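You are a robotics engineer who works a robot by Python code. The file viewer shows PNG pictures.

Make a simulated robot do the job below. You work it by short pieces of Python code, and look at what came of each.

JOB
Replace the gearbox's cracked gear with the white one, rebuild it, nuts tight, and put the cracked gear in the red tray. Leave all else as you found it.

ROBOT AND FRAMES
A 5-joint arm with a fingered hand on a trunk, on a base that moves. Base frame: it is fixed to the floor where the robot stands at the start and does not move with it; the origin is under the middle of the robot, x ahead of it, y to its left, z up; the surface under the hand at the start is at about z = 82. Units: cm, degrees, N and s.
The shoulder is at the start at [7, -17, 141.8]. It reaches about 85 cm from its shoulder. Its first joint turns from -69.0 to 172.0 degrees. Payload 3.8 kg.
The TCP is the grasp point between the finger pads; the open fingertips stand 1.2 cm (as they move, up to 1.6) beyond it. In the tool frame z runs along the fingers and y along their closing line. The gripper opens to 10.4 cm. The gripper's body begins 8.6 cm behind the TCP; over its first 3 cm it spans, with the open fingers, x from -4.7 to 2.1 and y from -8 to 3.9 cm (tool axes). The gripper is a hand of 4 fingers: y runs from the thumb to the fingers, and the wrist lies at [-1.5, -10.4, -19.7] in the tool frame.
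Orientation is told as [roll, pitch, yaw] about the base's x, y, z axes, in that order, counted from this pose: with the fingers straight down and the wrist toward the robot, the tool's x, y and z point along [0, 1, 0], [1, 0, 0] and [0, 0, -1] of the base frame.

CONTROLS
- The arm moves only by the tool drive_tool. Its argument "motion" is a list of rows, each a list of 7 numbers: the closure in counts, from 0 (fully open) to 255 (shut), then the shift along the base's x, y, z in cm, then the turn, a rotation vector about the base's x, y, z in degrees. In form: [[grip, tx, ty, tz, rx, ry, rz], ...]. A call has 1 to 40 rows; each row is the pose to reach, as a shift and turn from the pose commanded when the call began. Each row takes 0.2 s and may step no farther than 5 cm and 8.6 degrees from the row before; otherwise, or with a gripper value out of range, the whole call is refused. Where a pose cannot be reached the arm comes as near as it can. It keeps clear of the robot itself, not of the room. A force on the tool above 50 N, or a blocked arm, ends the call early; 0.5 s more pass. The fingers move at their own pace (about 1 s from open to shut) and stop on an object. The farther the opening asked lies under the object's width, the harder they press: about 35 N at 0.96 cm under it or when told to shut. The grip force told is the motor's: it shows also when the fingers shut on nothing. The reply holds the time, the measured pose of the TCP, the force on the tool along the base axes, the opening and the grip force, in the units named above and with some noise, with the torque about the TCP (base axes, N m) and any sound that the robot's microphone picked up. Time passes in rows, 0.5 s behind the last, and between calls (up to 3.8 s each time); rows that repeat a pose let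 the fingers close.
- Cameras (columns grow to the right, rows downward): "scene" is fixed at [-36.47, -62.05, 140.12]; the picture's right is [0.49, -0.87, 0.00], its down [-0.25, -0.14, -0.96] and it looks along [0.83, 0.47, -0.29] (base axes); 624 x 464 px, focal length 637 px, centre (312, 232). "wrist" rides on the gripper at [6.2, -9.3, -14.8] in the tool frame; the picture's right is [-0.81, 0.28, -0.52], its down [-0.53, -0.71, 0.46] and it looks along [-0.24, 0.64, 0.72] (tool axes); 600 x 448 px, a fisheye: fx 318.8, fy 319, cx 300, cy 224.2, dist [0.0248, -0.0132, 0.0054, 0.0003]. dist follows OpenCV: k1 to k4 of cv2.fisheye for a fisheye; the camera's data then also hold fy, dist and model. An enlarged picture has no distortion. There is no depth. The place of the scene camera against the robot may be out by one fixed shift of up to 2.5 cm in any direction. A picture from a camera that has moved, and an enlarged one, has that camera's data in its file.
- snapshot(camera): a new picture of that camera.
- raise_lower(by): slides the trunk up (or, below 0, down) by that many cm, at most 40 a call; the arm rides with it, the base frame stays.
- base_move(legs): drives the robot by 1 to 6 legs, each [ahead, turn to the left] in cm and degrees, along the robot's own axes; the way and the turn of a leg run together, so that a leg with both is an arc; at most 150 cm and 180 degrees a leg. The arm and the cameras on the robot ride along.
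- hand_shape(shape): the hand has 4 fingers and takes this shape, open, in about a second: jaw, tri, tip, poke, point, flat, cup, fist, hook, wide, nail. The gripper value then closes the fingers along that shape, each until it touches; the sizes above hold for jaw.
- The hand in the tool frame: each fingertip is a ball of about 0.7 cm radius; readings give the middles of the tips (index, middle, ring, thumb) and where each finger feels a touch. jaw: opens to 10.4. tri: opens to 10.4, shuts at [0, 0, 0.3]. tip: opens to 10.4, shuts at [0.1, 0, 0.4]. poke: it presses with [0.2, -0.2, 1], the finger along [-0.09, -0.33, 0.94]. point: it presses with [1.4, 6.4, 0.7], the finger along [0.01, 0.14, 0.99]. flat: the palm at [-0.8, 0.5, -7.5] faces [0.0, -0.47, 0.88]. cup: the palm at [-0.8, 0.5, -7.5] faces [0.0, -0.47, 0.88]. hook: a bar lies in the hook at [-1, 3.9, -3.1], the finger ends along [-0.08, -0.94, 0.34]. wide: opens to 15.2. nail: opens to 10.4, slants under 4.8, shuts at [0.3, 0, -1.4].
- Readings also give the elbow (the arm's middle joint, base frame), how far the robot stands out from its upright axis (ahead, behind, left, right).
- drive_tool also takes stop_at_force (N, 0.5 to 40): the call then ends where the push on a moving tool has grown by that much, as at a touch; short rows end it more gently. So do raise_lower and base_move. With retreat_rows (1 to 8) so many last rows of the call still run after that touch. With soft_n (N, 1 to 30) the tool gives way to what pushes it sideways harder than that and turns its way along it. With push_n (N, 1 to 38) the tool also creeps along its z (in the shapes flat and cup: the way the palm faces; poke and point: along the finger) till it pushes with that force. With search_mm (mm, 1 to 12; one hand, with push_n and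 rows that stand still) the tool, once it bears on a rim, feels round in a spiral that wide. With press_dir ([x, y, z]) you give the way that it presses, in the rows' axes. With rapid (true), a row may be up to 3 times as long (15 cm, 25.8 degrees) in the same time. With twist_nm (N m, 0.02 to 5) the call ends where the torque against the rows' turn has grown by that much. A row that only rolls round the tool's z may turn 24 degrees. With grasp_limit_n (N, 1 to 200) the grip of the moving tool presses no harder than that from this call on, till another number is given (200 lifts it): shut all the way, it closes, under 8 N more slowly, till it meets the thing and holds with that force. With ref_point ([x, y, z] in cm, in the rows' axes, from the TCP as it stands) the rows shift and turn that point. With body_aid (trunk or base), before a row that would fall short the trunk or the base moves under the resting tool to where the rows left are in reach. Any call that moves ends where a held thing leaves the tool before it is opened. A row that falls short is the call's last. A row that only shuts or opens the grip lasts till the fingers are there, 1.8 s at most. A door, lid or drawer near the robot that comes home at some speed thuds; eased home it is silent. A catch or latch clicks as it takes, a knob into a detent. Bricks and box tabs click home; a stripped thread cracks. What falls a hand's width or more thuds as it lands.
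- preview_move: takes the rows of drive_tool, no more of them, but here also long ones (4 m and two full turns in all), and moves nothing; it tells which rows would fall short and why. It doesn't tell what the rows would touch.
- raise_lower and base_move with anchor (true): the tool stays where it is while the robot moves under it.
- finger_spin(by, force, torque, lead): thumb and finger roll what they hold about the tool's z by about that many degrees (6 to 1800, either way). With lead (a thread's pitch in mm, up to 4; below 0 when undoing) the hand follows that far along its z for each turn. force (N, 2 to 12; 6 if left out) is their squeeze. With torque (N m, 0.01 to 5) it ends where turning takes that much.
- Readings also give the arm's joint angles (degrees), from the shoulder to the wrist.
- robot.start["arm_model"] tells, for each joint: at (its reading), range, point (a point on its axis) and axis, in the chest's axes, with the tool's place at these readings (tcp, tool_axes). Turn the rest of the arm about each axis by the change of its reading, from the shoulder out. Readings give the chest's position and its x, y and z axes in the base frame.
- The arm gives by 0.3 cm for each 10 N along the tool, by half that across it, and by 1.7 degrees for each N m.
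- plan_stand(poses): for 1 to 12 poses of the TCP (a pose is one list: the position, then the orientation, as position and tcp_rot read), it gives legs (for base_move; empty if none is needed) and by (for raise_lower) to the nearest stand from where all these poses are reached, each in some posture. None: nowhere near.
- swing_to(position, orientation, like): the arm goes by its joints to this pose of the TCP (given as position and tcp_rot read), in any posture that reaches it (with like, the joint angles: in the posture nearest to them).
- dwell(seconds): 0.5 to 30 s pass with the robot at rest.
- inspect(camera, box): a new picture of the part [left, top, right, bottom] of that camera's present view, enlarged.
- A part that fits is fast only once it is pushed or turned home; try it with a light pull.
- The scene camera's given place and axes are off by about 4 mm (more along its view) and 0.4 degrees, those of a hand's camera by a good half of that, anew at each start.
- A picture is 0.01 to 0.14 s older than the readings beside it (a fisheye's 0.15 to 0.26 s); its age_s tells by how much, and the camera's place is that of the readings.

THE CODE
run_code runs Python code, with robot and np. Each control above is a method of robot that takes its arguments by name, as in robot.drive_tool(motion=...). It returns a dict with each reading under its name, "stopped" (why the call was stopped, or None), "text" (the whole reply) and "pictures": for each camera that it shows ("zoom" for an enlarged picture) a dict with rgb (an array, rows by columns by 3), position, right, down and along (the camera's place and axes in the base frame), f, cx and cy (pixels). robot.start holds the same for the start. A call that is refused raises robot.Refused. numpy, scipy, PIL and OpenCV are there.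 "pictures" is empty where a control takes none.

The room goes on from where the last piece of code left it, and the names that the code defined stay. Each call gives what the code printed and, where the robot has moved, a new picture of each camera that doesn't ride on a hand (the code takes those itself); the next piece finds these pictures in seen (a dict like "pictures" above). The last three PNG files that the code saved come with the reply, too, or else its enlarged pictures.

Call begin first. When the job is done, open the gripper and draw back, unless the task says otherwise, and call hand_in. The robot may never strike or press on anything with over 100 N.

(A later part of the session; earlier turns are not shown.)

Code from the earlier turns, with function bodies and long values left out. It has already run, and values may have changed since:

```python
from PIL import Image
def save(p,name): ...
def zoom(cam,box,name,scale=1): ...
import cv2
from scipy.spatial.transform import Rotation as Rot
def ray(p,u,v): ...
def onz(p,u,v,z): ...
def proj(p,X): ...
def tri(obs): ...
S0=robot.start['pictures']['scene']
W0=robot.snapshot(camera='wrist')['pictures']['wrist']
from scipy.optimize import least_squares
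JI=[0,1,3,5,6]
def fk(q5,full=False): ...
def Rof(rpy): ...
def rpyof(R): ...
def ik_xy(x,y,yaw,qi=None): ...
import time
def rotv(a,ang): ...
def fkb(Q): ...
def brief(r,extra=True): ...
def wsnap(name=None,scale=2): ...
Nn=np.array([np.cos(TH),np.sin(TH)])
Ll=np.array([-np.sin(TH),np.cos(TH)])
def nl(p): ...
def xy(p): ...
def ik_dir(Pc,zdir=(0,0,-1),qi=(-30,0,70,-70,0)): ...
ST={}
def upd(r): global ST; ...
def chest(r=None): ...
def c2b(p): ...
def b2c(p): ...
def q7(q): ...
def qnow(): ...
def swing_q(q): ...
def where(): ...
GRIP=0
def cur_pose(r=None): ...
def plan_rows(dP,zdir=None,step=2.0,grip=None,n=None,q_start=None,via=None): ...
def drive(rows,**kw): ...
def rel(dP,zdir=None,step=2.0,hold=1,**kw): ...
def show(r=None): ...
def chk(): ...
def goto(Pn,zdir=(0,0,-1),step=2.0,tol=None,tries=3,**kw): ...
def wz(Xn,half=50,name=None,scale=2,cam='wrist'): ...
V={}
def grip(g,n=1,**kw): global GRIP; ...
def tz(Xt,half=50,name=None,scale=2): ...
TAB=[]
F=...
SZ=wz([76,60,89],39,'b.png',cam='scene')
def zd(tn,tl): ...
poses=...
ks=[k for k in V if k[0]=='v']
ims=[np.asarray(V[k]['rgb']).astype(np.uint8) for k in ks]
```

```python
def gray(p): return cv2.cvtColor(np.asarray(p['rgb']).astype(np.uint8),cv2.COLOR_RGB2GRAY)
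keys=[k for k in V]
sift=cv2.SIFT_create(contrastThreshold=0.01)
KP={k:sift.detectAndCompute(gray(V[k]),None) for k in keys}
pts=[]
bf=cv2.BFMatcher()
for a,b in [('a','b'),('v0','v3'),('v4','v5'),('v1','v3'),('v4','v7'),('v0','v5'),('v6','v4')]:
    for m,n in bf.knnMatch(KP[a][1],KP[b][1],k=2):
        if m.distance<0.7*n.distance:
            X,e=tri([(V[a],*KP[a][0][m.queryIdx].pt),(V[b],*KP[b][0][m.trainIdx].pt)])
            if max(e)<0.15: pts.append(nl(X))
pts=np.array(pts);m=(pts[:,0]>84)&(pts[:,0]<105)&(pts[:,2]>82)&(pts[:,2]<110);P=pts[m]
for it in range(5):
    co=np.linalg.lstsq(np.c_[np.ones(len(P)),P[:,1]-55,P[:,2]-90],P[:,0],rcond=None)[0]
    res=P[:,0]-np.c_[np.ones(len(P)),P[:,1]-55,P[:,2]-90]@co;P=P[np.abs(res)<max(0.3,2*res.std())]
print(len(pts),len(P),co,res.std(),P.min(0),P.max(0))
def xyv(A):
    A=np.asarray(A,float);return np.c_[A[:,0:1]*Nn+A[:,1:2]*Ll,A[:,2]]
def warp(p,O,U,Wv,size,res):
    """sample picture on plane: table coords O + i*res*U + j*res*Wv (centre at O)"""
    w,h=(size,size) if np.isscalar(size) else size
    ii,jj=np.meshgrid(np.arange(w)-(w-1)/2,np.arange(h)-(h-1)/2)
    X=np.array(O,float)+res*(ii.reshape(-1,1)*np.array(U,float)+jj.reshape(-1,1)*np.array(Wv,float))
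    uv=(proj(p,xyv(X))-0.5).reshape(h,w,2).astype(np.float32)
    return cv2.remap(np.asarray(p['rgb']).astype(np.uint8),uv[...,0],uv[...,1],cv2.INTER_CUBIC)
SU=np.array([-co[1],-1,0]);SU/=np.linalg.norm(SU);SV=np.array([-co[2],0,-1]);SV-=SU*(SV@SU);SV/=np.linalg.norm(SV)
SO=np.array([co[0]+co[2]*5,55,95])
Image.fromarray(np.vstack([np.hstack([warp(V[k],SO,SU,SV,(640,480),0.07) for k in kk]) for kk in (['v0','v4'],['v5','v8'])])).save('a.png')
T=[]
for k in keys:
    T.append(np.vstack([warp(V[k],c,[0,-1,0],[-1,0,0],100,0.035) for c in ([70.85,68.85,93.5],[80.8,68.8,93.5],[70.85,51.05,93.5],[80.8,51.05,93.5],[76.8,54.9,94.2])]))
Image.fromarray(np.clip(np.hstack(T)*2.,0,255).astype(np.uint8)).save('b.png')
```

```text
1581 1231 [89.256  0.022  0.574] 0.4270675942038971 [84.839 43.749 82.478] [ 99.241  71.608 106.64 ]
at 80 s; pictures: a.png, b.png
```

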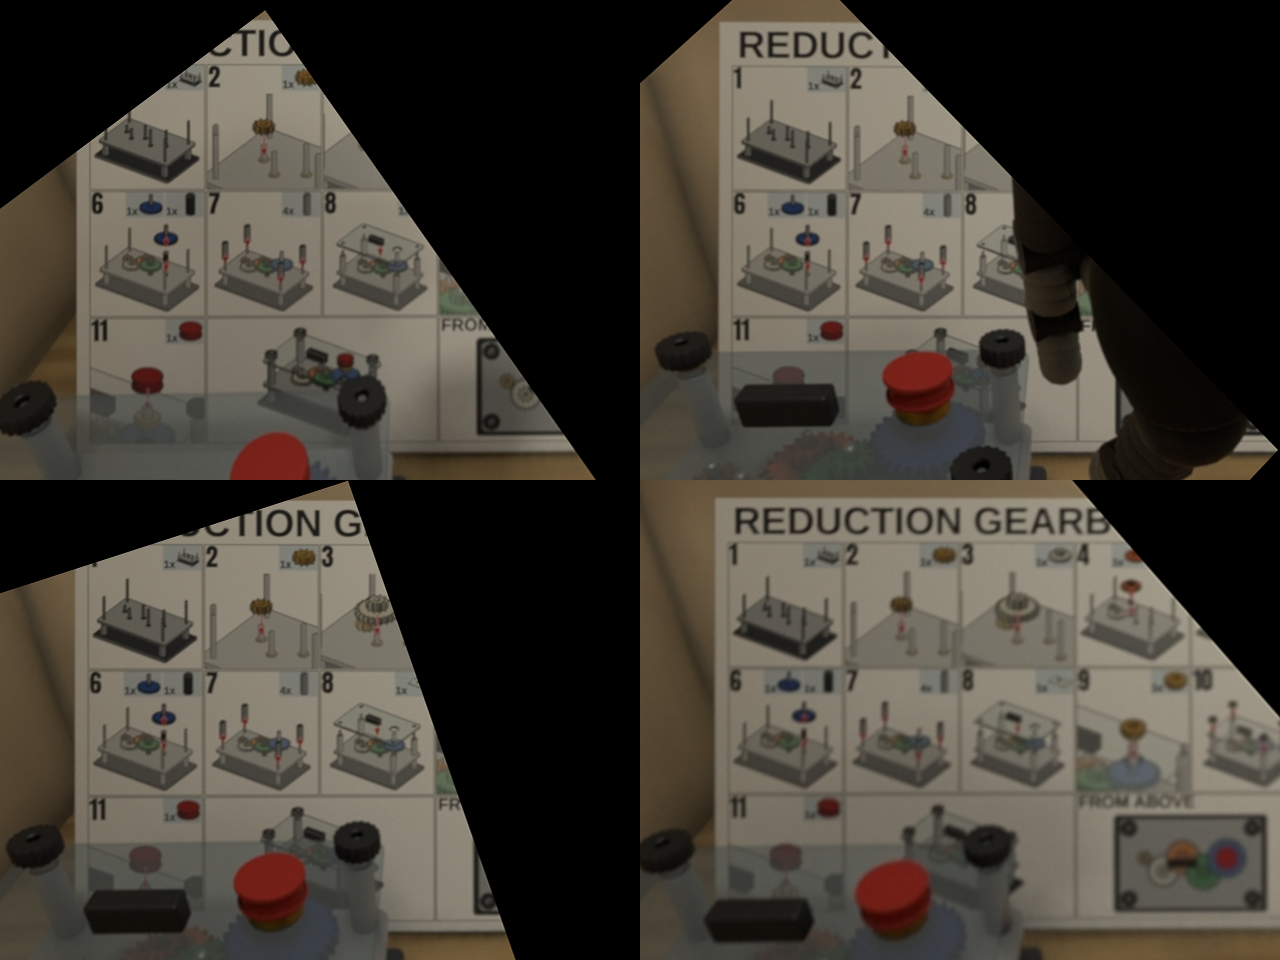

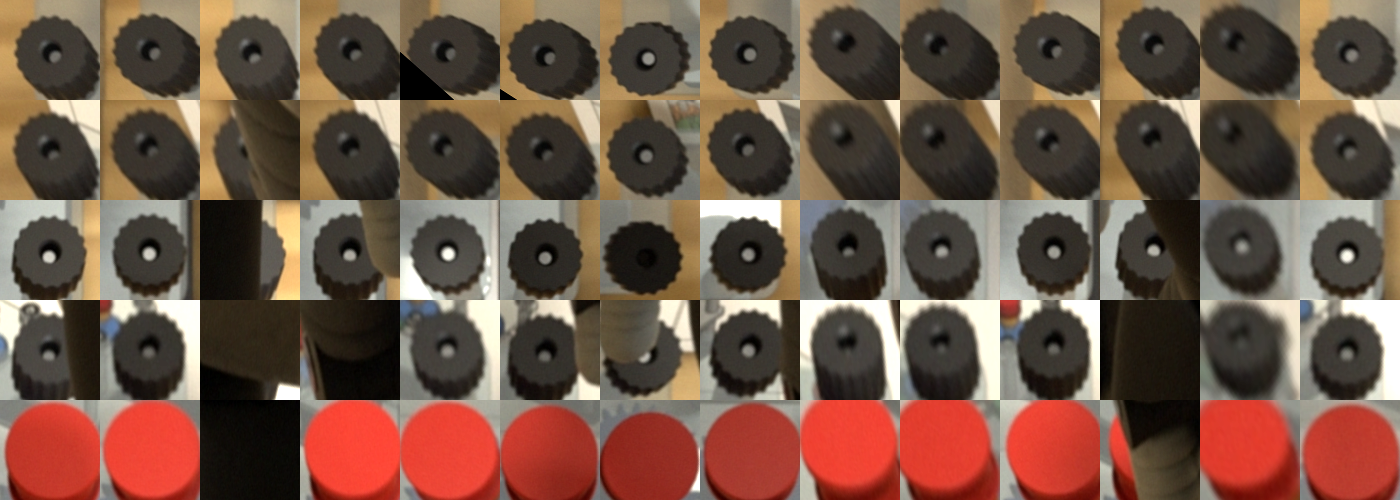

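```python
def g32(im): return cv2.cvtColor(im,cv2.COLOR_RGB2GRAY).astype(np.float32)
def match(refim,im):
    m=cv2.matchTemplate(g32(im),g32(refim),cv2.TM_CCOEFF_NORMED)
    _,mx,_,(i,j)=cv2.minMaxLoc(m)
    if i in(0,m.shape[1]-1) or j in(0,m.shape[0]-1): return None,0
    di=0.5*(m[j,i-1]-m[j,i+1])/(m[j,i-1]-2*m[j,i]+m[j,i+1]);dj=0.5*(m[j-1,i]-m[j+1,i])/(m[j-1,i]-2*m[j,i]+m[j+1,i])
    return np.array([i+di-(m.shape[1]-1)/2,j+dj-(m.shape[0]-1)/2]),mx
OBS=[];PTS=[]
def addpatch(ref,O,U,Wv,res,size,marg,thr=0.9,views=None):
    U=np.array(U,float);Wv=np.array(Wv,float)
    t=warp(V[ref],O,U,Wv,size,res)
    if (t.sum(2)==0).any(): return
    ob=[]
    for k in (views or keys):
        im=warp(V[k],O,U,Wv,size+2*marg,res)
        d,s=match(t,im)
        if d is not None and s>thr: ob.append((k,proj(V[k],xy(O+res*(d[0]*U+d[1]*Wv)))[0]))
    if len(ob)>=4:
        PTS.append(xy(np.array(O,float)));OBS.extend([(k,len(PTS)-1,uv) for k,uv in ob])
for ref in ['v0','v3']:
    im=warp(V[ref],SO,SU,SV,(640,480),0.07);g=g32(im)
    mask=cv2.erode((im.sum(2)>0).astype(np.uint8),np.ones((41,41)));mask[375:]=0
    cs=cv2.goodFeaturesToTrack(g,45,0.05,22,mask=mask,blockSize=9)[:,0]
    for i,j in cs: addpatch(ref,SO+0.07*((i-319.5)*SU+(j-239.5)*SV),SU,SV,0.05,40,16)
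print(len(PTS))
for l_ in np.arange(63.0,56.4,-1.0): addpatch('b',np.array([70.2,l_,86.43]),[0,-1,0],[-1,0,0],0.03,36,14,0.8)
print(len(PTS))
NUT0=len(PTS)
for c in ([70.85,68.85,93.6],[80.8,68.8,93.6],[70.85,51.05,93.6],[80.8,51.05,93.6]):
    addpatch('b',np.array(c),[0,-1,0],[-1,0,0],0.025,44,18,0.75)
print(len(PTS),len(OBS))
def camR(p): 
    M=np.array([p['right'],p['down'],p['along']],float).T;u,s,vt=np.linalg.svd(M);return u@vt
from scipy.sparse import lil_matrix
def BA(sp=0.07,sr=0.06):
    nv=len(keys);npt=len(PTS);ki={k:i for i,k in enumerate(keys)}
    vi=np.array([ki[o[0]] for o in OBS]);pi=np.array([o[1] for o in OBS]);uv=np.array([o[2] for o in OBS])
    Rs=np.array([camR(V[k]) for k in keys]);Ps_=np.array([V[k]['position'] for k in keys]);K=np.array([[V[k]['f'],V[k]['cx'],V[k]['cy']] for k in keys])
    def f(x):
        m=x[:6];d=x[6:6+6*nv].reshape(nv,6);X=x[6+6*nv:].reshape(npt,3)
        R=Rot.from_rotvec(np.radians(d[:,3:])).as_matrix()@Rs@Rot.from_rotvec(np.radians(m[3:])).as_matrix()
        C=Ps_+Rs@m[:3]+d[:,:3]
        c=np.einsum('nji,nj->ni',R[vi],X[pi]-C[vi])
        e=(K[vi,1:]+K[vi,:1]*c[:,:2]/c[:,2:]-uv)/0.3
        e=e/np.sqrt(np.sqrt(1+(e**2).sum(1,keepdims=True)/4))
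        return np.r_[e.ravel(),(d/np.array([sp]*3+[sr]*3)).ravel(),m/np.array([.25]*3+[.25]*3)]
    r=least_squares(f,np.r_[np.zeros(6+6*nv),np.ravel(PTS)],method='lm')
    cov=np.linalg.inv(r.jac.T@r.jac)
    return r.x[:6],r.x[6:6+6*nv].reshape(nv,6),r.x[6+6*nv:].reshape(npt,3),np.sqrt(np.diag(cov))[:6],np.sqrt((r.fun[:2*len(OBS)]**2).mean())*.3
t0=time.time();MNT,DV,XP,SD,rms=BA();print(time.time()-t0,'mount',MNT,SD,'rms',rms)
for k,d in zip(keys,DV):
    st=V[k]['st'];Rt=Rof(st['tcp_rot']);print(k,d,sum(o[0]==k for o in OBS),Rt.T@(V[k]['position']-np.array(st['position'])))
for X in XP[NUT0-7:]: print(nl(X))
```

```text
74
81
84 885
3.9553375244140625 mount [ 0.254 -0.375 -0.01   0.04  -0.006 -0.366] [0.088 0.084 0.106 0.085 0.066 0.093] rms 0.07765442348685936
a [ 0.011 -0.032  0.038  0.035 -0.073  0.016] 53 [  6.273  -9.206 -14.878]
b [-0.004  0.075  0.05   0.044 -0.011 -0.006] 72 [  6.183  -9.238 -14.734]
c [ 0.027 -0.136  0.051 -0.089 -0.026  0.001] 7 [  6.33   -9.304 -14.818]
d [-0.03  -0.003  0.048  0.03  -0.053 -0.013] 67 [  6.146  -9.225 -14.861]
v0 [ 0.093  0.104 -0.046  0.007  0.009 -0.017] 84 [  6.07   -9.371 -14.867]
v1 [ 0.095 -0.079 -0.004 -0.039 -0.008 -0.037] 71 [  6.328  -9.424 -14.855]
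v2 [-0.006 -0.057  0.003 -0.015 -0.01  -0.035] 47 [  6.269  -9.446 -14.723]
v3 [-0.061 -0.037 -0.062 -0.016 -0.008  0.   ] 68 [  6.174  -9.307 -14.92 ]
v4 [-0.051  0.031  0.039 -0.051  0.012  0.03 ] 69 [  6.152  -9.239 -14.823]
v5 [-0.034 -0.023  0.019  0.022  0.005  0.001] 76 [  6.278  -9.308 -14.789]
v6 [0.037 0.055 0.001 0.018 0.031 0.015] 65 [  6.174  -9.288 -14.724]
v7 [-0.045  0.146 -0.021  0.036  0.083  0.039] 51 [  6.071  -9.366 -14.777]
v8 [-0.085 -0.046 -0.086  0.02   0.037 -0.031] 71 [  6.323  -9.126 -15.094]
v9 [ 0.053  0.001 -0.032 -0.023 -0.015  0.041] 84 [  6.271  -9.24  -14.85 ]
[70.293 62.931 87.168]
[70.297 61.948 87.172]
[70.303 60.962 87.164]
[70.31  59.975 87.166]
[70.313 58.984 87.171]
[70.314 57.999 87.163]
[70.321 57.011 87.158]
[71.075 68.997 93.85 ]
[80.938 68.904 93.977]
[81.174 51.209 93.849]
at 80 s; pictures: none, as the robot has not moved
```

```python
def fix(p,d=None):
    q=dict(p);R=camR(p);C=np.array(p['position'])+R@MNT[:3];R=R@Rot.from_rotvec(np.radians(MNT[3:])).as_matrix()
    if d is not None: C=C+d[:3];R=Rot.from_rotvec(np.radians(d[3:])).as_matrix()@R
    q.update(position=C,right=R[:,0],down=R[:,1],along=R[:,2]);return q
VF={k:fix(V[k],d) for k,d in zip(keys,DV)}
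# camera pose in the tool frame
Rtc=Rot.from_matrix([Rof(V[k]['st']['tcp_rot']).T@camR(V[k]) for k in keys]).mean().as_matrix()
ctc=np.mean([Rof(V[k]['st']['tcp_rot']).T@(V[k]['position']-np.array(V[k]['st']['position'])) for k in keys],0)
print(ctc,Rtc.T)
Rtc2=Rtc@Rot.from_rotvec(np.radians(MNT[3:])).as_matrix();ctc2=ctc+Rtc@MNT[:3];print('corrected',ctc2)
E1=[];E2=[];E3=[]
cm=np.mean([V[k]['st']['chest position'] for k in keys],0);Rm=chest()[1]
for k,d in zip(keys,DV):
    st=V[k]['st'];Rt=camR(VF[k])@Rtc2.T;T=VF[k]['position']-Rt@ctc2
    E1.append(np.array(st['position'])-T);P,A=fk(np.array(st['joint angles'])[JI]);E2.append(cm+Rm@P-T)
    E3.append(V[k]['position']-Rof(st['tcp_rot'])@ctc-T)
    print(k,E1[-1],E2[-1],E3[-1],np.degrees(Rot.from_matrix(Rof(st['tcp_rot'])@Rt.T).as_rotvec()))
print(np.std(E1,0),np.std(E2,0),np.std(E3,0))
def toolcam(p,corr=True):
    q=dict(p);R=Rtc2 if corr else Rtc
    q.update(position=ctc2 if corr else ctc,right=R[:,0],down=R[:,1],along=R[:,2]);return q
def sphere_outline(p,C,r):
    o=np.array(p['position']);d=C-o;D=np.linalg.norm(d);d/=D;a=np.cross(d,[1,0,0]);a/=np.linalg.norm(a);b=np.cross(d,a)
    t=np.linspace(0,2*np.pi,60)[:,None];return proj(p,C+r*(np.cos(t)*a+np.sin(t)*b))
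def canvas(p,scale=2,gain=1.0):
    im=np.clip(np.asarray(p['rgb']).astype(np.float32)*gain,0,255).astype(np.uint8)
    return cv2.resize(im,None,fx=scale,fy=scale,interpolation=cv2.INTER_CUBIC)
def dots(im,uv,col,scale=2,r=1):
    for u,v in np.atleast_2d(uv): cv2.circle(im,(int(round((u*scale-0.5)*16)),int(round((v*scale-0.5)*16))),r*16,col,-1,cv2.LINE_AA,4)
z=tz([0,0,0.3],60);im=canvas(z,2,1.8)
tips=np.array(ST['fingertips']);print(tips,ST['grip_width'])
for C in (tips[0],tips[3]):
    dots(im,sphere_outline(toolcam(z,False),C,0.75),(255,0,0));dots(im,sphere_outline(toolcam(z),C,0.75),(0,255,0))
Image.fromarray(im).save('a.png')
```

```text
[  6.217  -9.292 -14.837] [[-0.81   0.275 -0.517]
 [-0.533 -0.713  0.455]
 [-0.243  0.645  0.724]]
corrected [  6.214  -8.961 -15.146]
a [-0.072 -0.028 -0.067] [-0.028  0.067 -0.08 ] [ 0.009  0.035 -0.026] [-0.008 -0.066  0.028]
b [-0.03  -0.035  0.061] [ 0.014  0.069 -0.064] [ 0.02  -0.076 -0.041] [-0.026 -0.04   0.042]
c [ 0.019  0.071 -0.043] [ 0.053  0.1   -0.02 ] [-0.032  0.172 -0.061] [0.075 0.035 0.087]
d [-0.023  0.051 -0.053] [ 0.022  0.098 -0.032] [ 0.049 -0.015 -0.029] [-0.064 -0.076 -0.003]
v0 [ 0.035  0.053 -0.005] [0.014 0.103 0.025] [-0.085 -0.063  0.025] [0.123 0.016 0.075]
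v1 [ 0.027 -0.048 -0.012] [-0.008  0.056 -0.04 ] [-0.097  0.073  0.006] [-0.009 -0.006 -0.027]
v2 [ 0.127 -0.031  0.047] [0.065 0.026 0.016] [-0.037  0.062 -0.013] [0.018 0.146 0.002]
v3 [ 0.039  0.073 -0.022] [0.103 0.086 0.019] [0.056 0.034 0.063] [ 0.001 -0.025 -0.099]
v4 [-0.004  0.03  -0.038] [0.051 0.067 0.017] [ 0.055 -0.032 -0.034] [-0.038 -0.008  0.026]
v5 [-0.012 -0.039 -0.007] [ 0.066  0.105 -0.02 ] [ 0.005  0.033 -0.035] [0.035 0.105 0.007]
v6 [-0.036 -0.015  0.115] [0.037 0.066 0.046] [-0.033 -0.083  0.016] [-0.121 -0.006  0.014]
v7 [0.095 0.004 0.077] [0.035 0.088 0.015] [ 0.039 -0.15   0.018] [ 0.01   0.011 -0.039]
v8 [-0.089  0.002 -0.167] [-0.026  0.085 -0.052] [0.101 0.048 0.091] [ 0.016 -0.066 -0.008]
v9 [-0.1   -0.06   0.028] [ 0.017  0.095 -0.059] [-0.044 -0.01   0.042] [ 0.015 -0.076 -0.09 ]
[0.063 0.044 0.068] [0.036 0.021 0.038] [0.055 0.078 0.042]
[[ 0.05  1.91  0.43]
 [-0.84 -0.36 -4.62]
 [-2.52 -0.69 -5.6 ]
 [-0.08 -2.11  0.38]] 2.41
at 80 s; pictures: a.png
```

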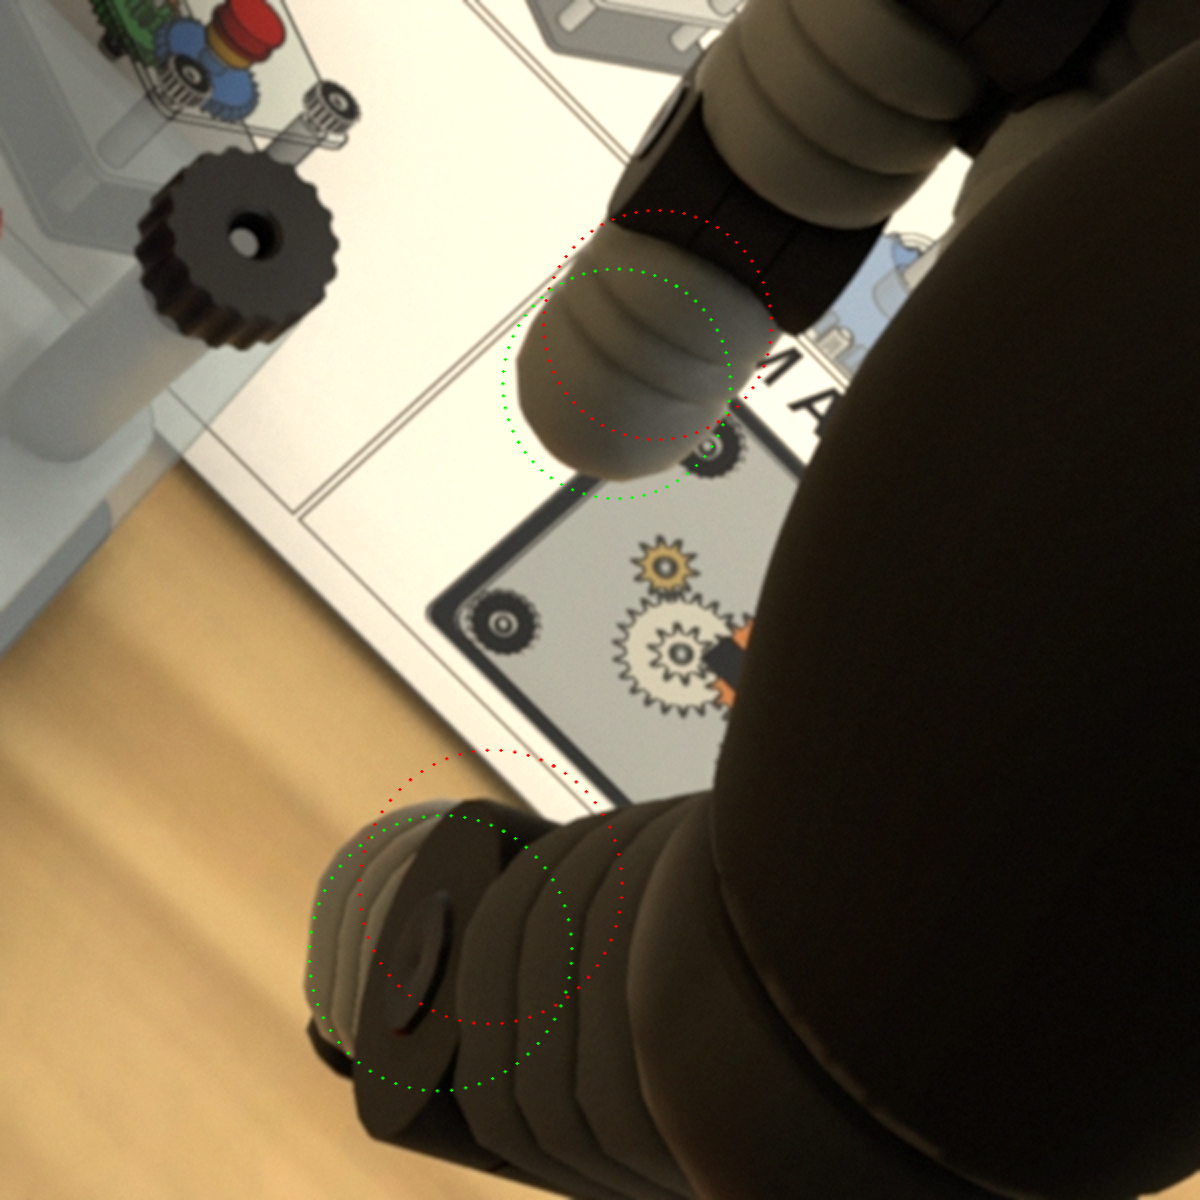

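```python
NS=74
MAP=[]  # (X, U, W, res, template)
for i in range(NUT0):
    X=nl(XP[i]);ob=[o[0] for o in OBS if o[1]==i]
    ref='v3' if 'v3' in ob else ('v0' if 'v0' in ob else ob[0])
    if i<NS: MAP.append((X,SU,SV,0.05,warp(VF[ref],X,SU,SV,40,0.05)))
    else: MAP.append((X,np.array([0,-1.,0]),np.array([-1.,0,0]),0.03,warp(VF['b'],X,[0,-1,0],[-1,0,0],36,0.03)))
def find_map(p,marg=14,thr=0.85):
    out=[]
    for X,U,Wv,res,t in MAP:
        uv=proj(p,xy(X))[0]
        if not(0<uv[0]<p['rgb'].shape[1] and 0<uv[1]<p['rgb'].shape[0]): continue
        im=warp(p,X,U,Wv,t.shape[0]+2*marg,res)
        d,s=match(t,im)
        if d is not None and s>thr: out.append((xy(X),proj(p,xy(X+res*(d[0]*U+d[1]*Wv)))[0]))
    return out
def moved(p,d):
    q=dict(p);R=Rot.from_rotvec(np.radians(d[3:])).as_matrix()@camR(p)
    q.update(position=np.array(p['position'])+d[:3],right=R[:,0],down=R[:,1],along=R[:,2]);return q
def pnp(items,sp,sr,spx=0.3):
    def f(d):
        e=np.concatenate([(proj(moved(p,d),np.array([o[0] for o in ob]))-np.array([o[1] for o in ob])) for p,ob in items if ob])/spx
        e=e/np.sqrt(np.sqrt(1+(e**2).sum(1,keepdims=True)/4))
        return np.r_[e.ravel(),d[:3]/sp,d[3:]/sr]
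    r=least_squares(f,np.zeros(6));return r.x,np.sqrt((r.fun[:-6]**2).mean())*spx
SZs=[wz([76,60,89],39,cam='scene'),wz([92,62,98],39,cam='scene'),wz([92,50,95],39,cam='scene')]
nutpx=[(xy(nl(XP[NUT0])),np.array([170,224.5])/2),(XP[NUT0+1],np.array([544.5,147])/2),(XP[NUT0+2],np.array([630.5,408.5])/2)]
print(proj(SZ,np.array([o[0] for o in nutpx]))*2)
d0,e=pnp([(SZ,nutpx)],1.5,0.4,1.0);print(d0,e)
its=[(z,find_map(moved(z,d0),20,0.7)) for z in SZs];print([len(o) for z,o in its])
DS,e=pnp(its+[(SZ,nutpx)],2.5,0.5,0.5);print(DS,e)
its=[(z,find_map(moved(z,DS),8,0.7)) for z in SZs];print([len(o) for z,o in its])
DS,e=pnp(its+[(SZ,nutpx)],2.5,0.5,0.5);print(DS,e)
SF=moved(SZ,DS);print(proj(SF,np.array([o[0] for o in nutpx]))*2)
def ortho(p,c,half,res,gain=1.5,grid=1.0):
    """top view at height c[2]; up = +n, left = +l"""
    size=int(2*half/res);im=warp(p,c,[0,-1,0],[-1,0,0],size,res);im=np.clip(im*float(gain),0,255).astype(np.uint8)
    if grid:
        for v in np.arange(np.ceil((c[1]-half)/grid)*grid,c[1]+half,grid):
            i=int(round((c[1]-v)/res+(size-1)/2));cv2.line(im,(i,0),(i,8),(255,255,0));cv2.putText(im,'%g'%round(v,2),(i-10,20),0,.35,(255,255,0))
        for v in np.arange(np.ceil((c[0]-half)/grid)*grid,c[0]+half,grid):
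            j=int(round((c[0]-v)/res+(size-1)/2));cv2.line(im,(0,j),(8,j),(255,255,0));cv2.putText(im,'%g'%round(v,2),(10,j+4),0,.35,(255,255,0))
    m=(size-1)//2;cv2.line(im,(m-6,m),(m+6,m),(0,255,0));cv2.line(im,(m,m-6),(m,m+6),(0,255,0))
    return im
T=[]
for k in ['a','b','v0','v2','v3','v5','v6']:
    T.append(np.vstack([ortho(VF[k],c,1.8,0.018,2,0) for c in ([71.08,68.98,93.87],[80.98,68.94,93.87],[71.17,51.21,93.87],[81.0,51.2,93.87],[76.9,54.95,94.8])]))
Image.fromarray(np.hstack(T)).save('a.png')
```

```text
[[ 197.956  208.011]
 [ 569.264  125.506]
 [1055.236  296.328]]
[-0.841 -3.176  1.182 -0.327 -0.247  0.562] 8.086758714255355
[44, 57, 64]
[ 0.782 -1.003  0.154 -0.255 -0.37   0.342] 0.9438622582010281
[46, 57, 65]
[ 0.695 -0.978  0.368 -0.263 -0.301  0.311] 0.8282214479224617
[[ 170.335  233.076]
 [ 543.878  152.914]
 [1024.125  328.768]]
at 80 s; pictures: a.png
```

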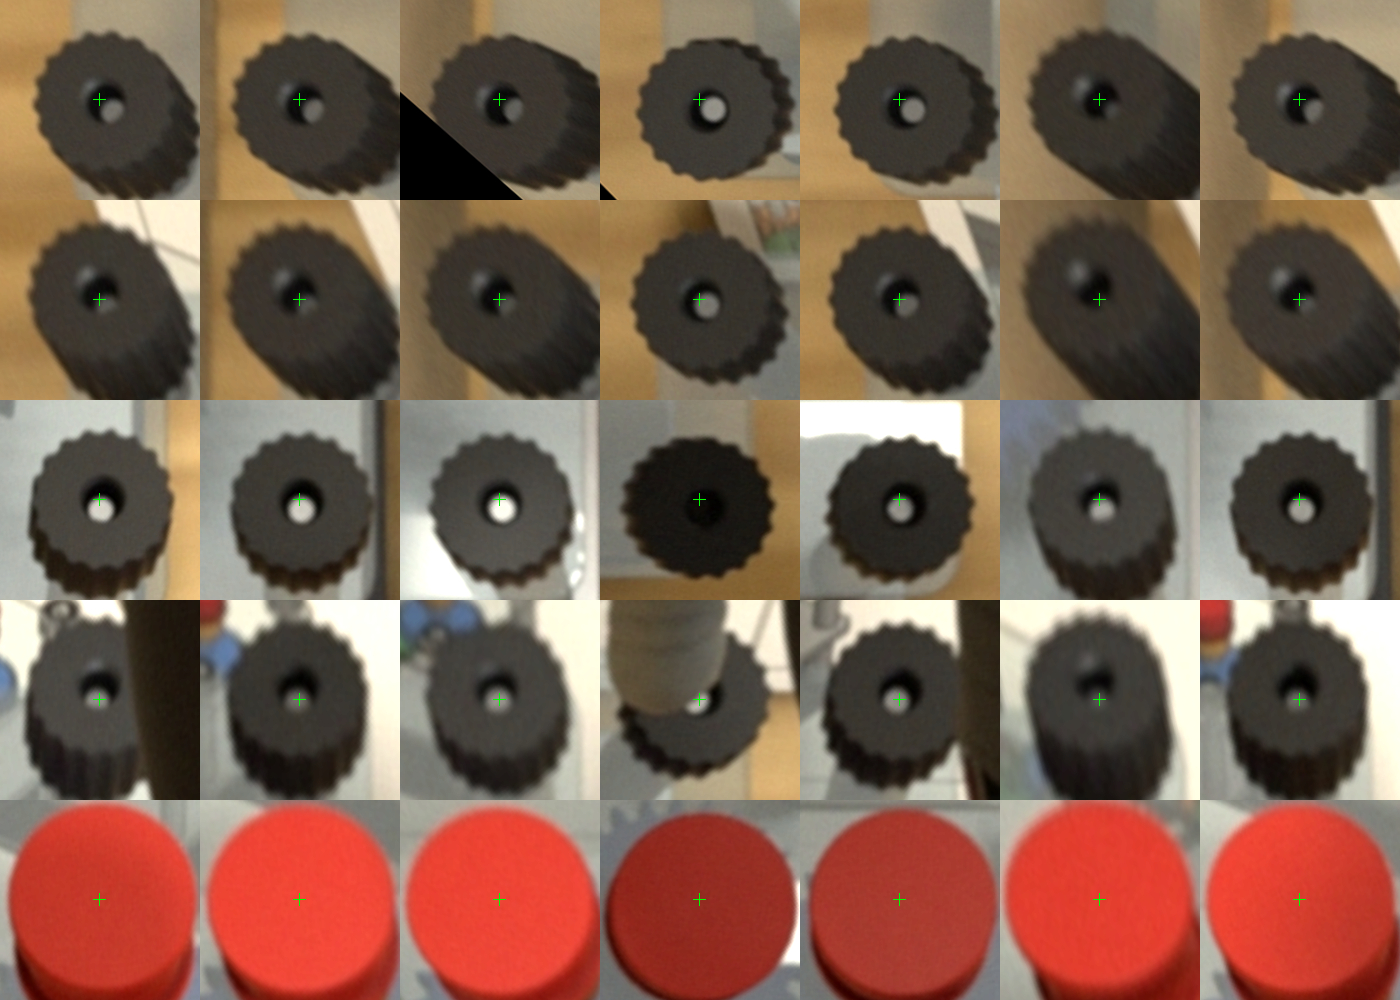

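```python
vs=['a','b','v0','v2','v3','v5','v6']
cs={'FL':[71.08,68.98,93.87],'BL':[80.98,68.94,93.87],'FR':[71.17,51.21,93.87],'BR':[81.0,51.2,93.87],'knob':[76.9,54.95,94.8]}
pk={'FL':[(105,103),(304,105),(503,105),(708,109),(907,107),(1098,98),(1302,103)],
'BL':[(99,293),(297,293),(497,295),(702,303),(900,298),(1094,287),(1296,293)],
'FR':[(103,501),(303,503),(503,504),(704,508),(904,505),(1100,497),(1304,502)],
'BR':[(99,687),(299,688),(498,690),None,(899,694),(1095,681),(1299,689)],
'knob':[(103,897),(302,897),(501,899),(704,906),(903,902),(1099,892),(1303,897)]}
G={}
for n_,c in cs.items():
    ob=[]
    for k,p_ in zip(vs,pk[n_]):
        if p_ is None: continue
        X=np.array(c)+0.018*np.array([-(p_[1]%200-99.5),-(p_[0]%200-99.5),0]);ob.append((VF[k],*proj(VF[k],xy(X))[0]))
    X,e=tri(ob);G[n_]=nl(X);print(n_,G[n_],np.round(e,3))
nutpx=[(xy(G[k]),np.array(p_)/2) for k,p_ in dict(FL=(170,224.5),BL=(544.5,147),FR=(630.5,408.5),BR=(1017.5,318),knob=(752,277)).items()]
DS,e=pnp(its+[(SZ,nutpx*5)],2.5,0.5,0.5);print(DS,e)
SF=moved(SZ,DS);print(proj(SF,np.array([o[0] for o in nutpx]))*2)
def hz(p,u,v,n_l):
    """height of a pixel on the vertical through table point n_l"""
    o,d=ray(p,u,v);c=xy(np.r_[n_l[:2],0]);t=((c-o)[:2]@d[:2])/(d[:2]@d[:2]);return (o+t*d)[2]
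def side(p,c,half,res,gain=1.6,zgrid=0.5):
    o=nl(p['position']);d=np.array(c[:2])-o[:2];d/=np.linalg.norm(d);U=np.array([d[1],-d[0],0])
    size=int(2*half/res);im=warp(p,c,U,[0,0,-1],size,res);im=np.clip(im*float(gain),0,255).astype(np.uint8)
    for v in np.arange(np.ceil((c[2]-half)/zgrid)*zgrid,c[2]+half,zgrid):
        j=int(round((c[2]-v)/res+(size-1)/2));cv2.line(im,(0,j),(10,j),(255,255,0));cv2.putText(im,'%g'%round(v,2),(12,j+4),0,.4,(255,255,0))
        cv2.line(im,(size//2-3,j),(size//2+3,j),(0,255,0))
    for v in np.arange(-int(half),int(half)+.1,0.5):
        i=int(round(v/res+(size-1)/2));cv2.line(im,(i,0),(i,12 if v%1==0 else 6),(255,255,0))
    return im
Image.fromarray(np.hstack([side(SF,[*G['FR'][:2],91.5],4,0.0125),side(SF,[*G['knob'][:2],91.5],4,0.0125)])).save('a.png')
Image.fromarray(ortho(VF['v2'],[76,60,94.3],4,0.01,2)).save('b.png')
```

```text
FL [70.909 68.755 94.085] [0.022 0.02  0.014 0.012 0.014 0.026 0.011]
BL [80.862 68.793 94.131] [0.022 0.013 0.026 0.028 0.013 0.026 0.003]
FR [71.037 51.152 94.051] [0.013 0.01  0.028 0.03  0.012 0.028 0.028]
BR [80.986 51.22  94.117] [0.014 0.015 0.026 0.043 0.023 0.022]
knob [76.773 54.875 95.019] [0.008 0.017 0.018 0.038 0.027 0.013 0.032]
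[ 0.651 -0.981  0.301 -0.275 -0.338  0.312] 0.3279996971921234
[[ 169.304  225.868]
 [ 543.755  147.659]
 [ 631.735  410.544]
 [1016.701  317.846]
 [ 753.241  274.969]]
at 80 s; pictures: a.png, b.png
```

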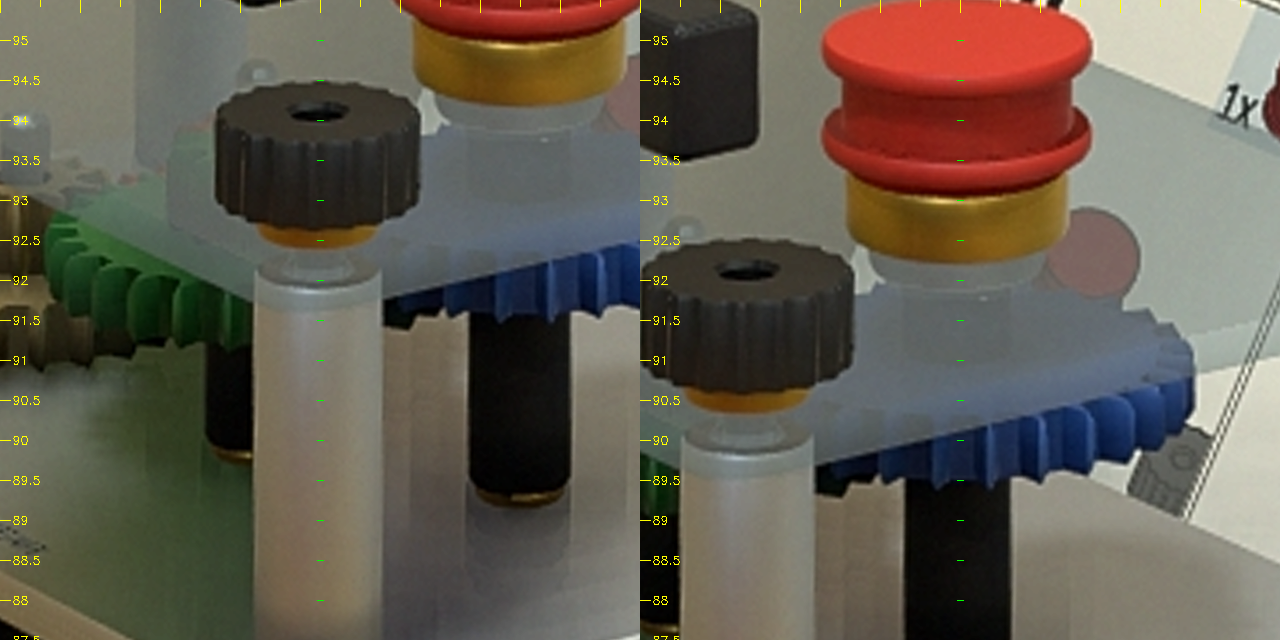

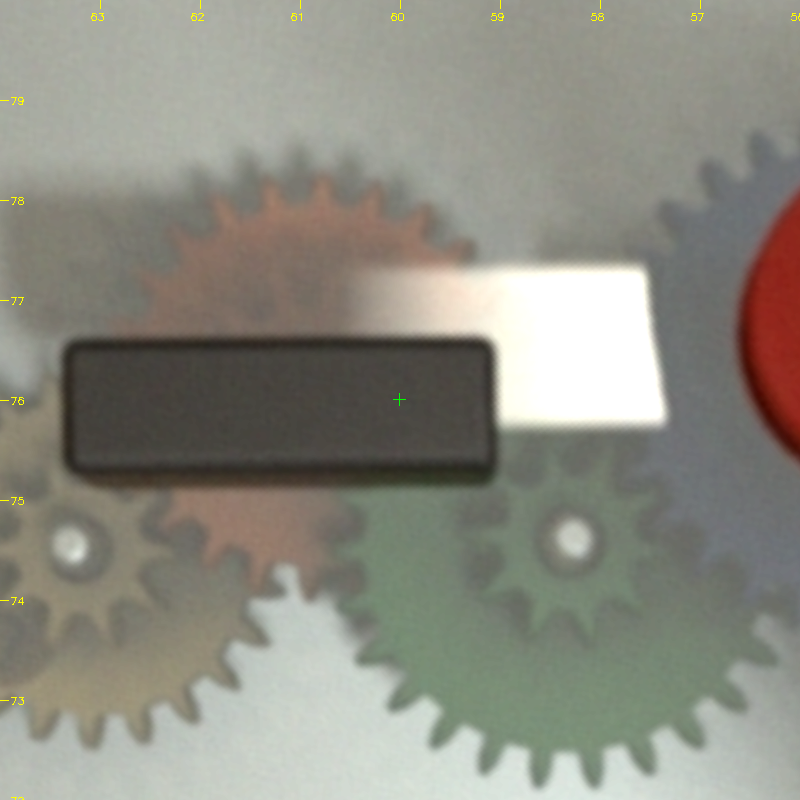

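```python
CH=cm-np.mean(E2,0);RCH=Rm.copy()
def chest(r=None): return CH,RCH
def est(st=None):
    st=st or ST
    P,A=fk(np.array(st['joint angles'])[JI]);return CH+RCH@P,RCH@A
def cur_pose(r=None): return est(r)
def pos(): return nl(est()[0])
def camfix(p,st=None):
    """picture with the camera pose taken from joint angles (and a little of the readings)"""
    T,R=est(st or p.get('st'));q=dict(p);Rc=R@Rtc2;f_=fix(p)
    q.update(position=0.8*(T+R@ctc2)+0.2*f_['position'],right=Rc[:,0],down=Rc[:,1],along=Rc[:,2]);return q
def goto(Pn,zdir=(0,0,-1),step=2.0,tol=None,tries=4,**kw):
    T=xy(np.array(Pn,float))
    r=rel(T-est()[0],zdir,step,**kw)
    if tol:
        for i in range(tries):
            d=T-est()[0]
            if np.abs(d).max()<tol or r.get('stopped'): break
            r=rel(d,zdir,step,**kw)
    return r
def show(r=None):
    r=r or ST
    T,R=est(r);base={'time_s','position','tcp_rot','force','ft_torque','grip_width','gripper_force','stopped','text','pictures','shape','fingertips','joint angles','elbow','trunk travel left (down, up)','robot x, y, heading','stands out','chest position','chest axes',"joints allow a turn about the tool's z of"}
    ex={k:v for k,v in r.items() if k not in base}
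    e=rpyof(R);print(f"t={r['time_s']} nl={nl(T).round(2)} read={nl(r['position']).round(2)} rp={e[:2].round(1)} yawT={e[2]+19.45:.1f} F(nlz)={nl(r['force']).round(1)} M={nl(r['ft_torque']).round(2)} w={r['grip_width']} gf={r['gripper_force']}",('STOP: '+str(r['stopped'])) if r.get('stopped') else '',ex if ex else '')
def wz(Xn,half=50,name=None,scale=2,cam='wrist',gain=1.0):
    if cam=='wrist':
        T,R=est();Rc=R@Rtc2;p=dict(W0);p.update(position=T+R@ctc2,right=Rc[:,0],down=Rc[:,1],along=Rc[:,2]);W,H=600,448
    else: p=moved(S0,DS);W,H=624,464
    u,v=proj(p,xy(np.array(Xn,float)))[0]
    hx=half if cam=='wrist' else half*624/464
    u=np.clip(u,hx,W-hx);v=np.clip(v,half,H-half)
    box=[int(round(u-hx)),int(round(v-half)),int(round(u+hx)),int(round(v+half))]
    z=robot.inspect(camera=cam,box=box)['pictures']['zoom'];z['st']={k:v for k,v in ST.items() if k not in('pictures','text')}
    z=camfix(z) if cam=='wrist' else moved(z,DS)
    if name: Image.fromarray(canvas(z,scale,gain)).save(name)
    return z
def locate(marg=14):
    z=wz([88,64,93],130);ob=find_map(z,marg)
    if len(ob)<8: print('few',len(ob));return None
    d,e=pnp([(z,ob)],0.5,0.06);return d,e,len(ob)
print(locate())
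tr0=ST['trunk travel left (down, up)']
goto([66,50,118]);show()
r=upd(robot.raise_lower(by=-13));print(r['chest position'],r['trunk travel left (down, up)'],tr0,r['chest axes'])
CH[2]-=13;show()
ds=[]
for P in ([66,50,104],[70,52,102],[68,46,101],[72,50,103]):
    goto(P,hold=2);upd(robot.dwell(seconds=0.5));show();o=locate();print(o);ds.append(o[0])
print(np.mean(ds,0))
```

```text
(array([ 0.042, -0.03 ,  0.059,  0.015, -0.025, -0.006]), np.float64(0.06852485690283552), 81)
t=82.0 nl=[ 65.99  50.07 118.08] read=[ 65.96  50.04 118.07] rp=[ 0.1 -0.1] yawT=18.9 F(nlz)=[ 0.3 -0.6 -0.3] M=[ 0.01  0.03 -0.04] w=2.41 gf=0.1  
[28.05, 37.06, 135.06] [-80.3, 13.7] [-93.3, 0.7] [[0.9901, 0.1406, 0.0003], [-0.1406, 0.9901, 0.0], [-0.0003, 0.0, 1.0]]
t=84.1 nl=[ 65.99  50.07 105.08] read=[ 65.83  50.15 105.19] rp=[ 0.1 -0.1] yawT=18.9 F(nlz)=[-0.   0.9 -0.5] M=[-0.03  0.01 -0.02] w=2.41 gf=0.0  
t=85.6 nl=[ 65.97  49.97 103.87] read=[ 65.87  49.96 103.87] rp=[ 0. -0.] yawT=18.8 F(nlz)=[-1.1  0.4  0. ] M=[-0.    0.01  0.  ] w=2.41 gf=0.1  {'mean force': [0.52, 0.03, 0.06]}
(array([ 0.034, -0.04 ,  0.088,  0.04 , -0.001, -0.042]), np.float64(0.056222286202918706), 72)
t=87.4 nl=[ 70.08  51.92 102.13] read=[ 70.06  51.98 102.21] rp=[-0.  -0.1] yawT=19.5 F(nlz)=[ 0.3 -0.2  0.6] M=[-0.02  0.    0.01] w=2.41 gf=0.1  {'mean force': [-0.15, 0.35, 0.16]}
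(array([0.004, 0.044, 0.023, 0.025, 0.021, 0.009]), np.float64(0.06323355530868902), 65)
t=89.3 nl=[ 67.98  46.09 100.92] read=[ 67.98  46.09 100.91] rp=[-0.  -0.1] yawT=8.8 F(nlz)=[-0.7  0.8 -0.7] M=[ 0.    0.   -0.02] w=2.41 gf=0.0  {'mean force': [0.14, -0.13, -0.01]}
(array([ 0.005, -0.072,  0.043,  0.032,  0.013, -0.048]), np.float64(0.06810397196792525), 77)
t=90.9 nl=[ 72.06  49.96 102.95] read=[ 72.26  49.99 102.98] rp=[-0.1  0.2] yawT=13.8 F(nlz)=[0.4 0.4 0.3] M=[0.01 0.04 0.  ] w=2.41 gf=0.1  {'mean force': [-0.08, 0.29, -0.17]}
(array([ 0.007,  0.033,  0.077,  0.067, -0.006, -0.03 ]), np.float64(0.07853117960825262), 72)
[ 0.013 -0.009  0.058  0.041  0.007 -0.028]
at 91 s; pictures: scene, 158_zoom.png, 161_zoom.png, 164_zoom.png
```

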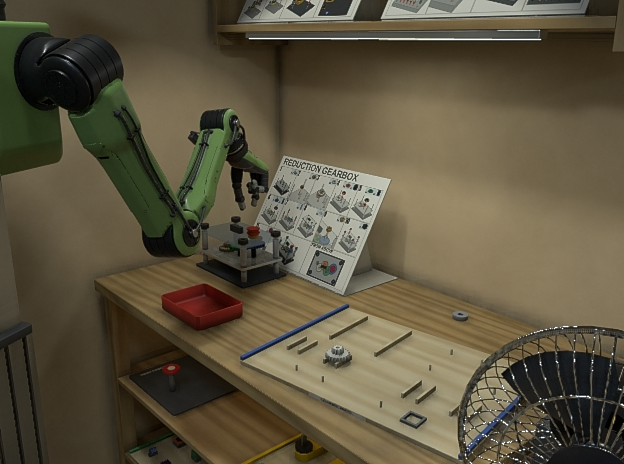

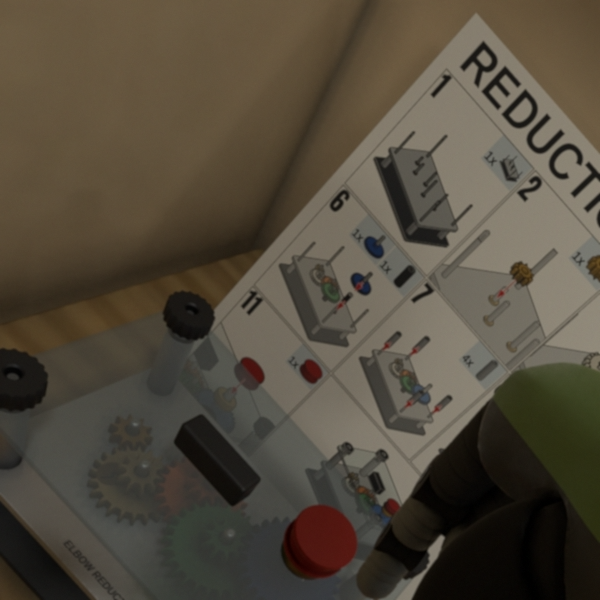

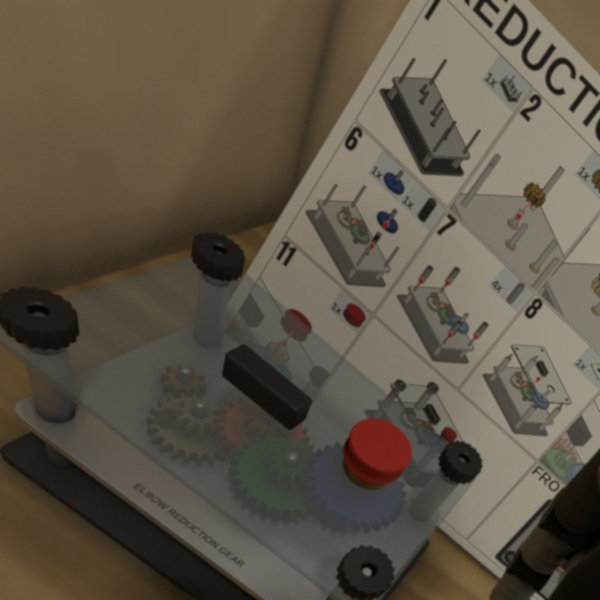

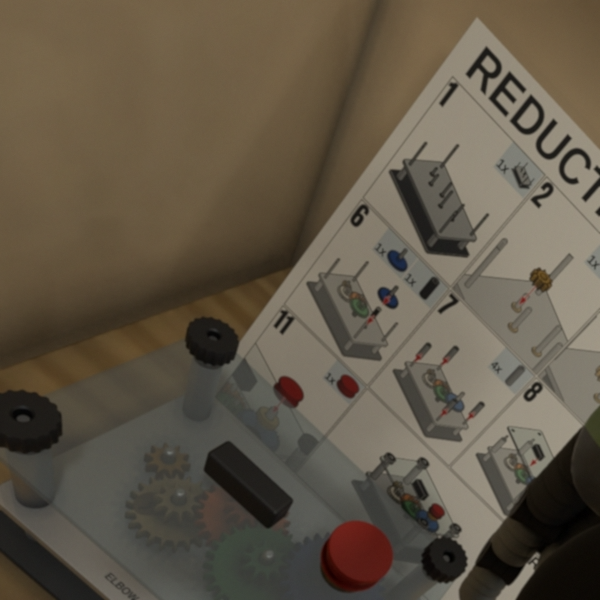

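```python
CH[2]+=0.05
def mf(s=1.0):
    r=upd(robot.dwell(seconds=s));return nl(r['mean force'])
goto([58,60,101]);show()
upd(robot.hand_shape(shape='tri'));GRIP=0;print(ST['fingertips'],ST['grip_width'])
for g in [130,170,190,220]:
    r=grip(g,2);print('tri',g,r['grip_width'],r['fingertips'])
    if g==190: tz([0,0,0],70,'a.png');wz(pos()+[0,0,2],39,'b.png',cam='scene')
upd(robot.hand_shape(shape='tip'));GRIP=0
grip(190,2)
goto([58,60,85]);show()
r=rel([0,0,-3.5],step=0.2,hold=0,stop_at_force=2.5);show();print(mf(),pos(),ST['fingertips'])
z=wz(pos(),39,cam='scene');Image.fromarray(side(z,pos(),4,0.0125)).save('c.png')
rel([0,0,2]);show()
```

```text
t=92.8 nl=[ 60.88  57.92 101.48] read=[ 60.82  57.9  101.46] rp=[-0.1 -0.1] yawT=42.4 F(nlz)=[-0.1  0.6 -0.4] M=[0.01 0.01 0.03] w=2.41 gf=0.0  {'out of reach, approached as far as the arm can': "row 8 (row 8: the arm would meet the robot's body; short by 1.5 cm and 4.0 degrees)"}
[[0.75, 5.62, 0.45], [-0.86, 5.18, 0.32], [-2.52, -0.69, -5.6], [0.01, -5.92, 0.18]] 9.53
tri 130 5.01 [[0.9, 3.24, 0.39], [-0.88, 3.27, 0.37], [-2.52, -0.69, -5.6], [-0.05, -3.32, 0.32]]
tri 170 3.33 [[0.84, 2.33, 0.34], [-0.89, 2.41, 0.44], [-2.44, -0.73, -5.48], [0.05, -2.43, 0.32]]
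tri 190 2.56 [[0.72, 1.79, 0.28], [-0.91, 1.9, 0.26], [-2.47, -0.72, -5.57], [0.06, -1.76, 0.24]]
tri 220 1.22 [[0.87, 1.41, 0.44], [-0.94, 1.42, 0.43], [-2.53, -0.76, -5.45], [-0.06, -1.49, 0.25]]
t=103.0 nl=[ 60.67  58.01 100.84] read=[ 60.76  57.96 100.88] rp=[0.1 0.1] yawT=42.3 F(nlz)=[ 0.2  0.5 -0.1] M=[ 0.   -0.01  0.  ] w=2.35 gf=0.0  {'out of reach, approached as far as the arm can': "row 1 (row 1: the arm would meet the robot's body; short by 1.3 cm and 0.0 degrees)"}
t=106.9 nl=[60.6  58.   97.39] read=[60.68 57.91 97.48] rp=[-0.   0.2] yawT=41.8 F(nlz)=[-0.1 -0.   0.2] M=[ 0.   -0.01 -0.01] w=2.35 gf=0.1  
[ 0.144 -0.257  0.07 ] [60.669 58.029 97.524] [[0.01, 1.97, 0.38], [-0.93, -0.3, -4.68], [-2.53, -0.76, -5.45], [0.02, -2.05, 0.27]]
t=108.6 nl=[60.65 58.04 99.48] read=[60.62 58.1  99.45] rp=[-0.  -0.1] yawT=42.3 F(nlz)=[-0.2 -0.4  0.1] M=[0.01 0.05 0.  ] w=2.35 gf=0.0
at 109 s; pictures: scene, a.png, b.png, c.png
```

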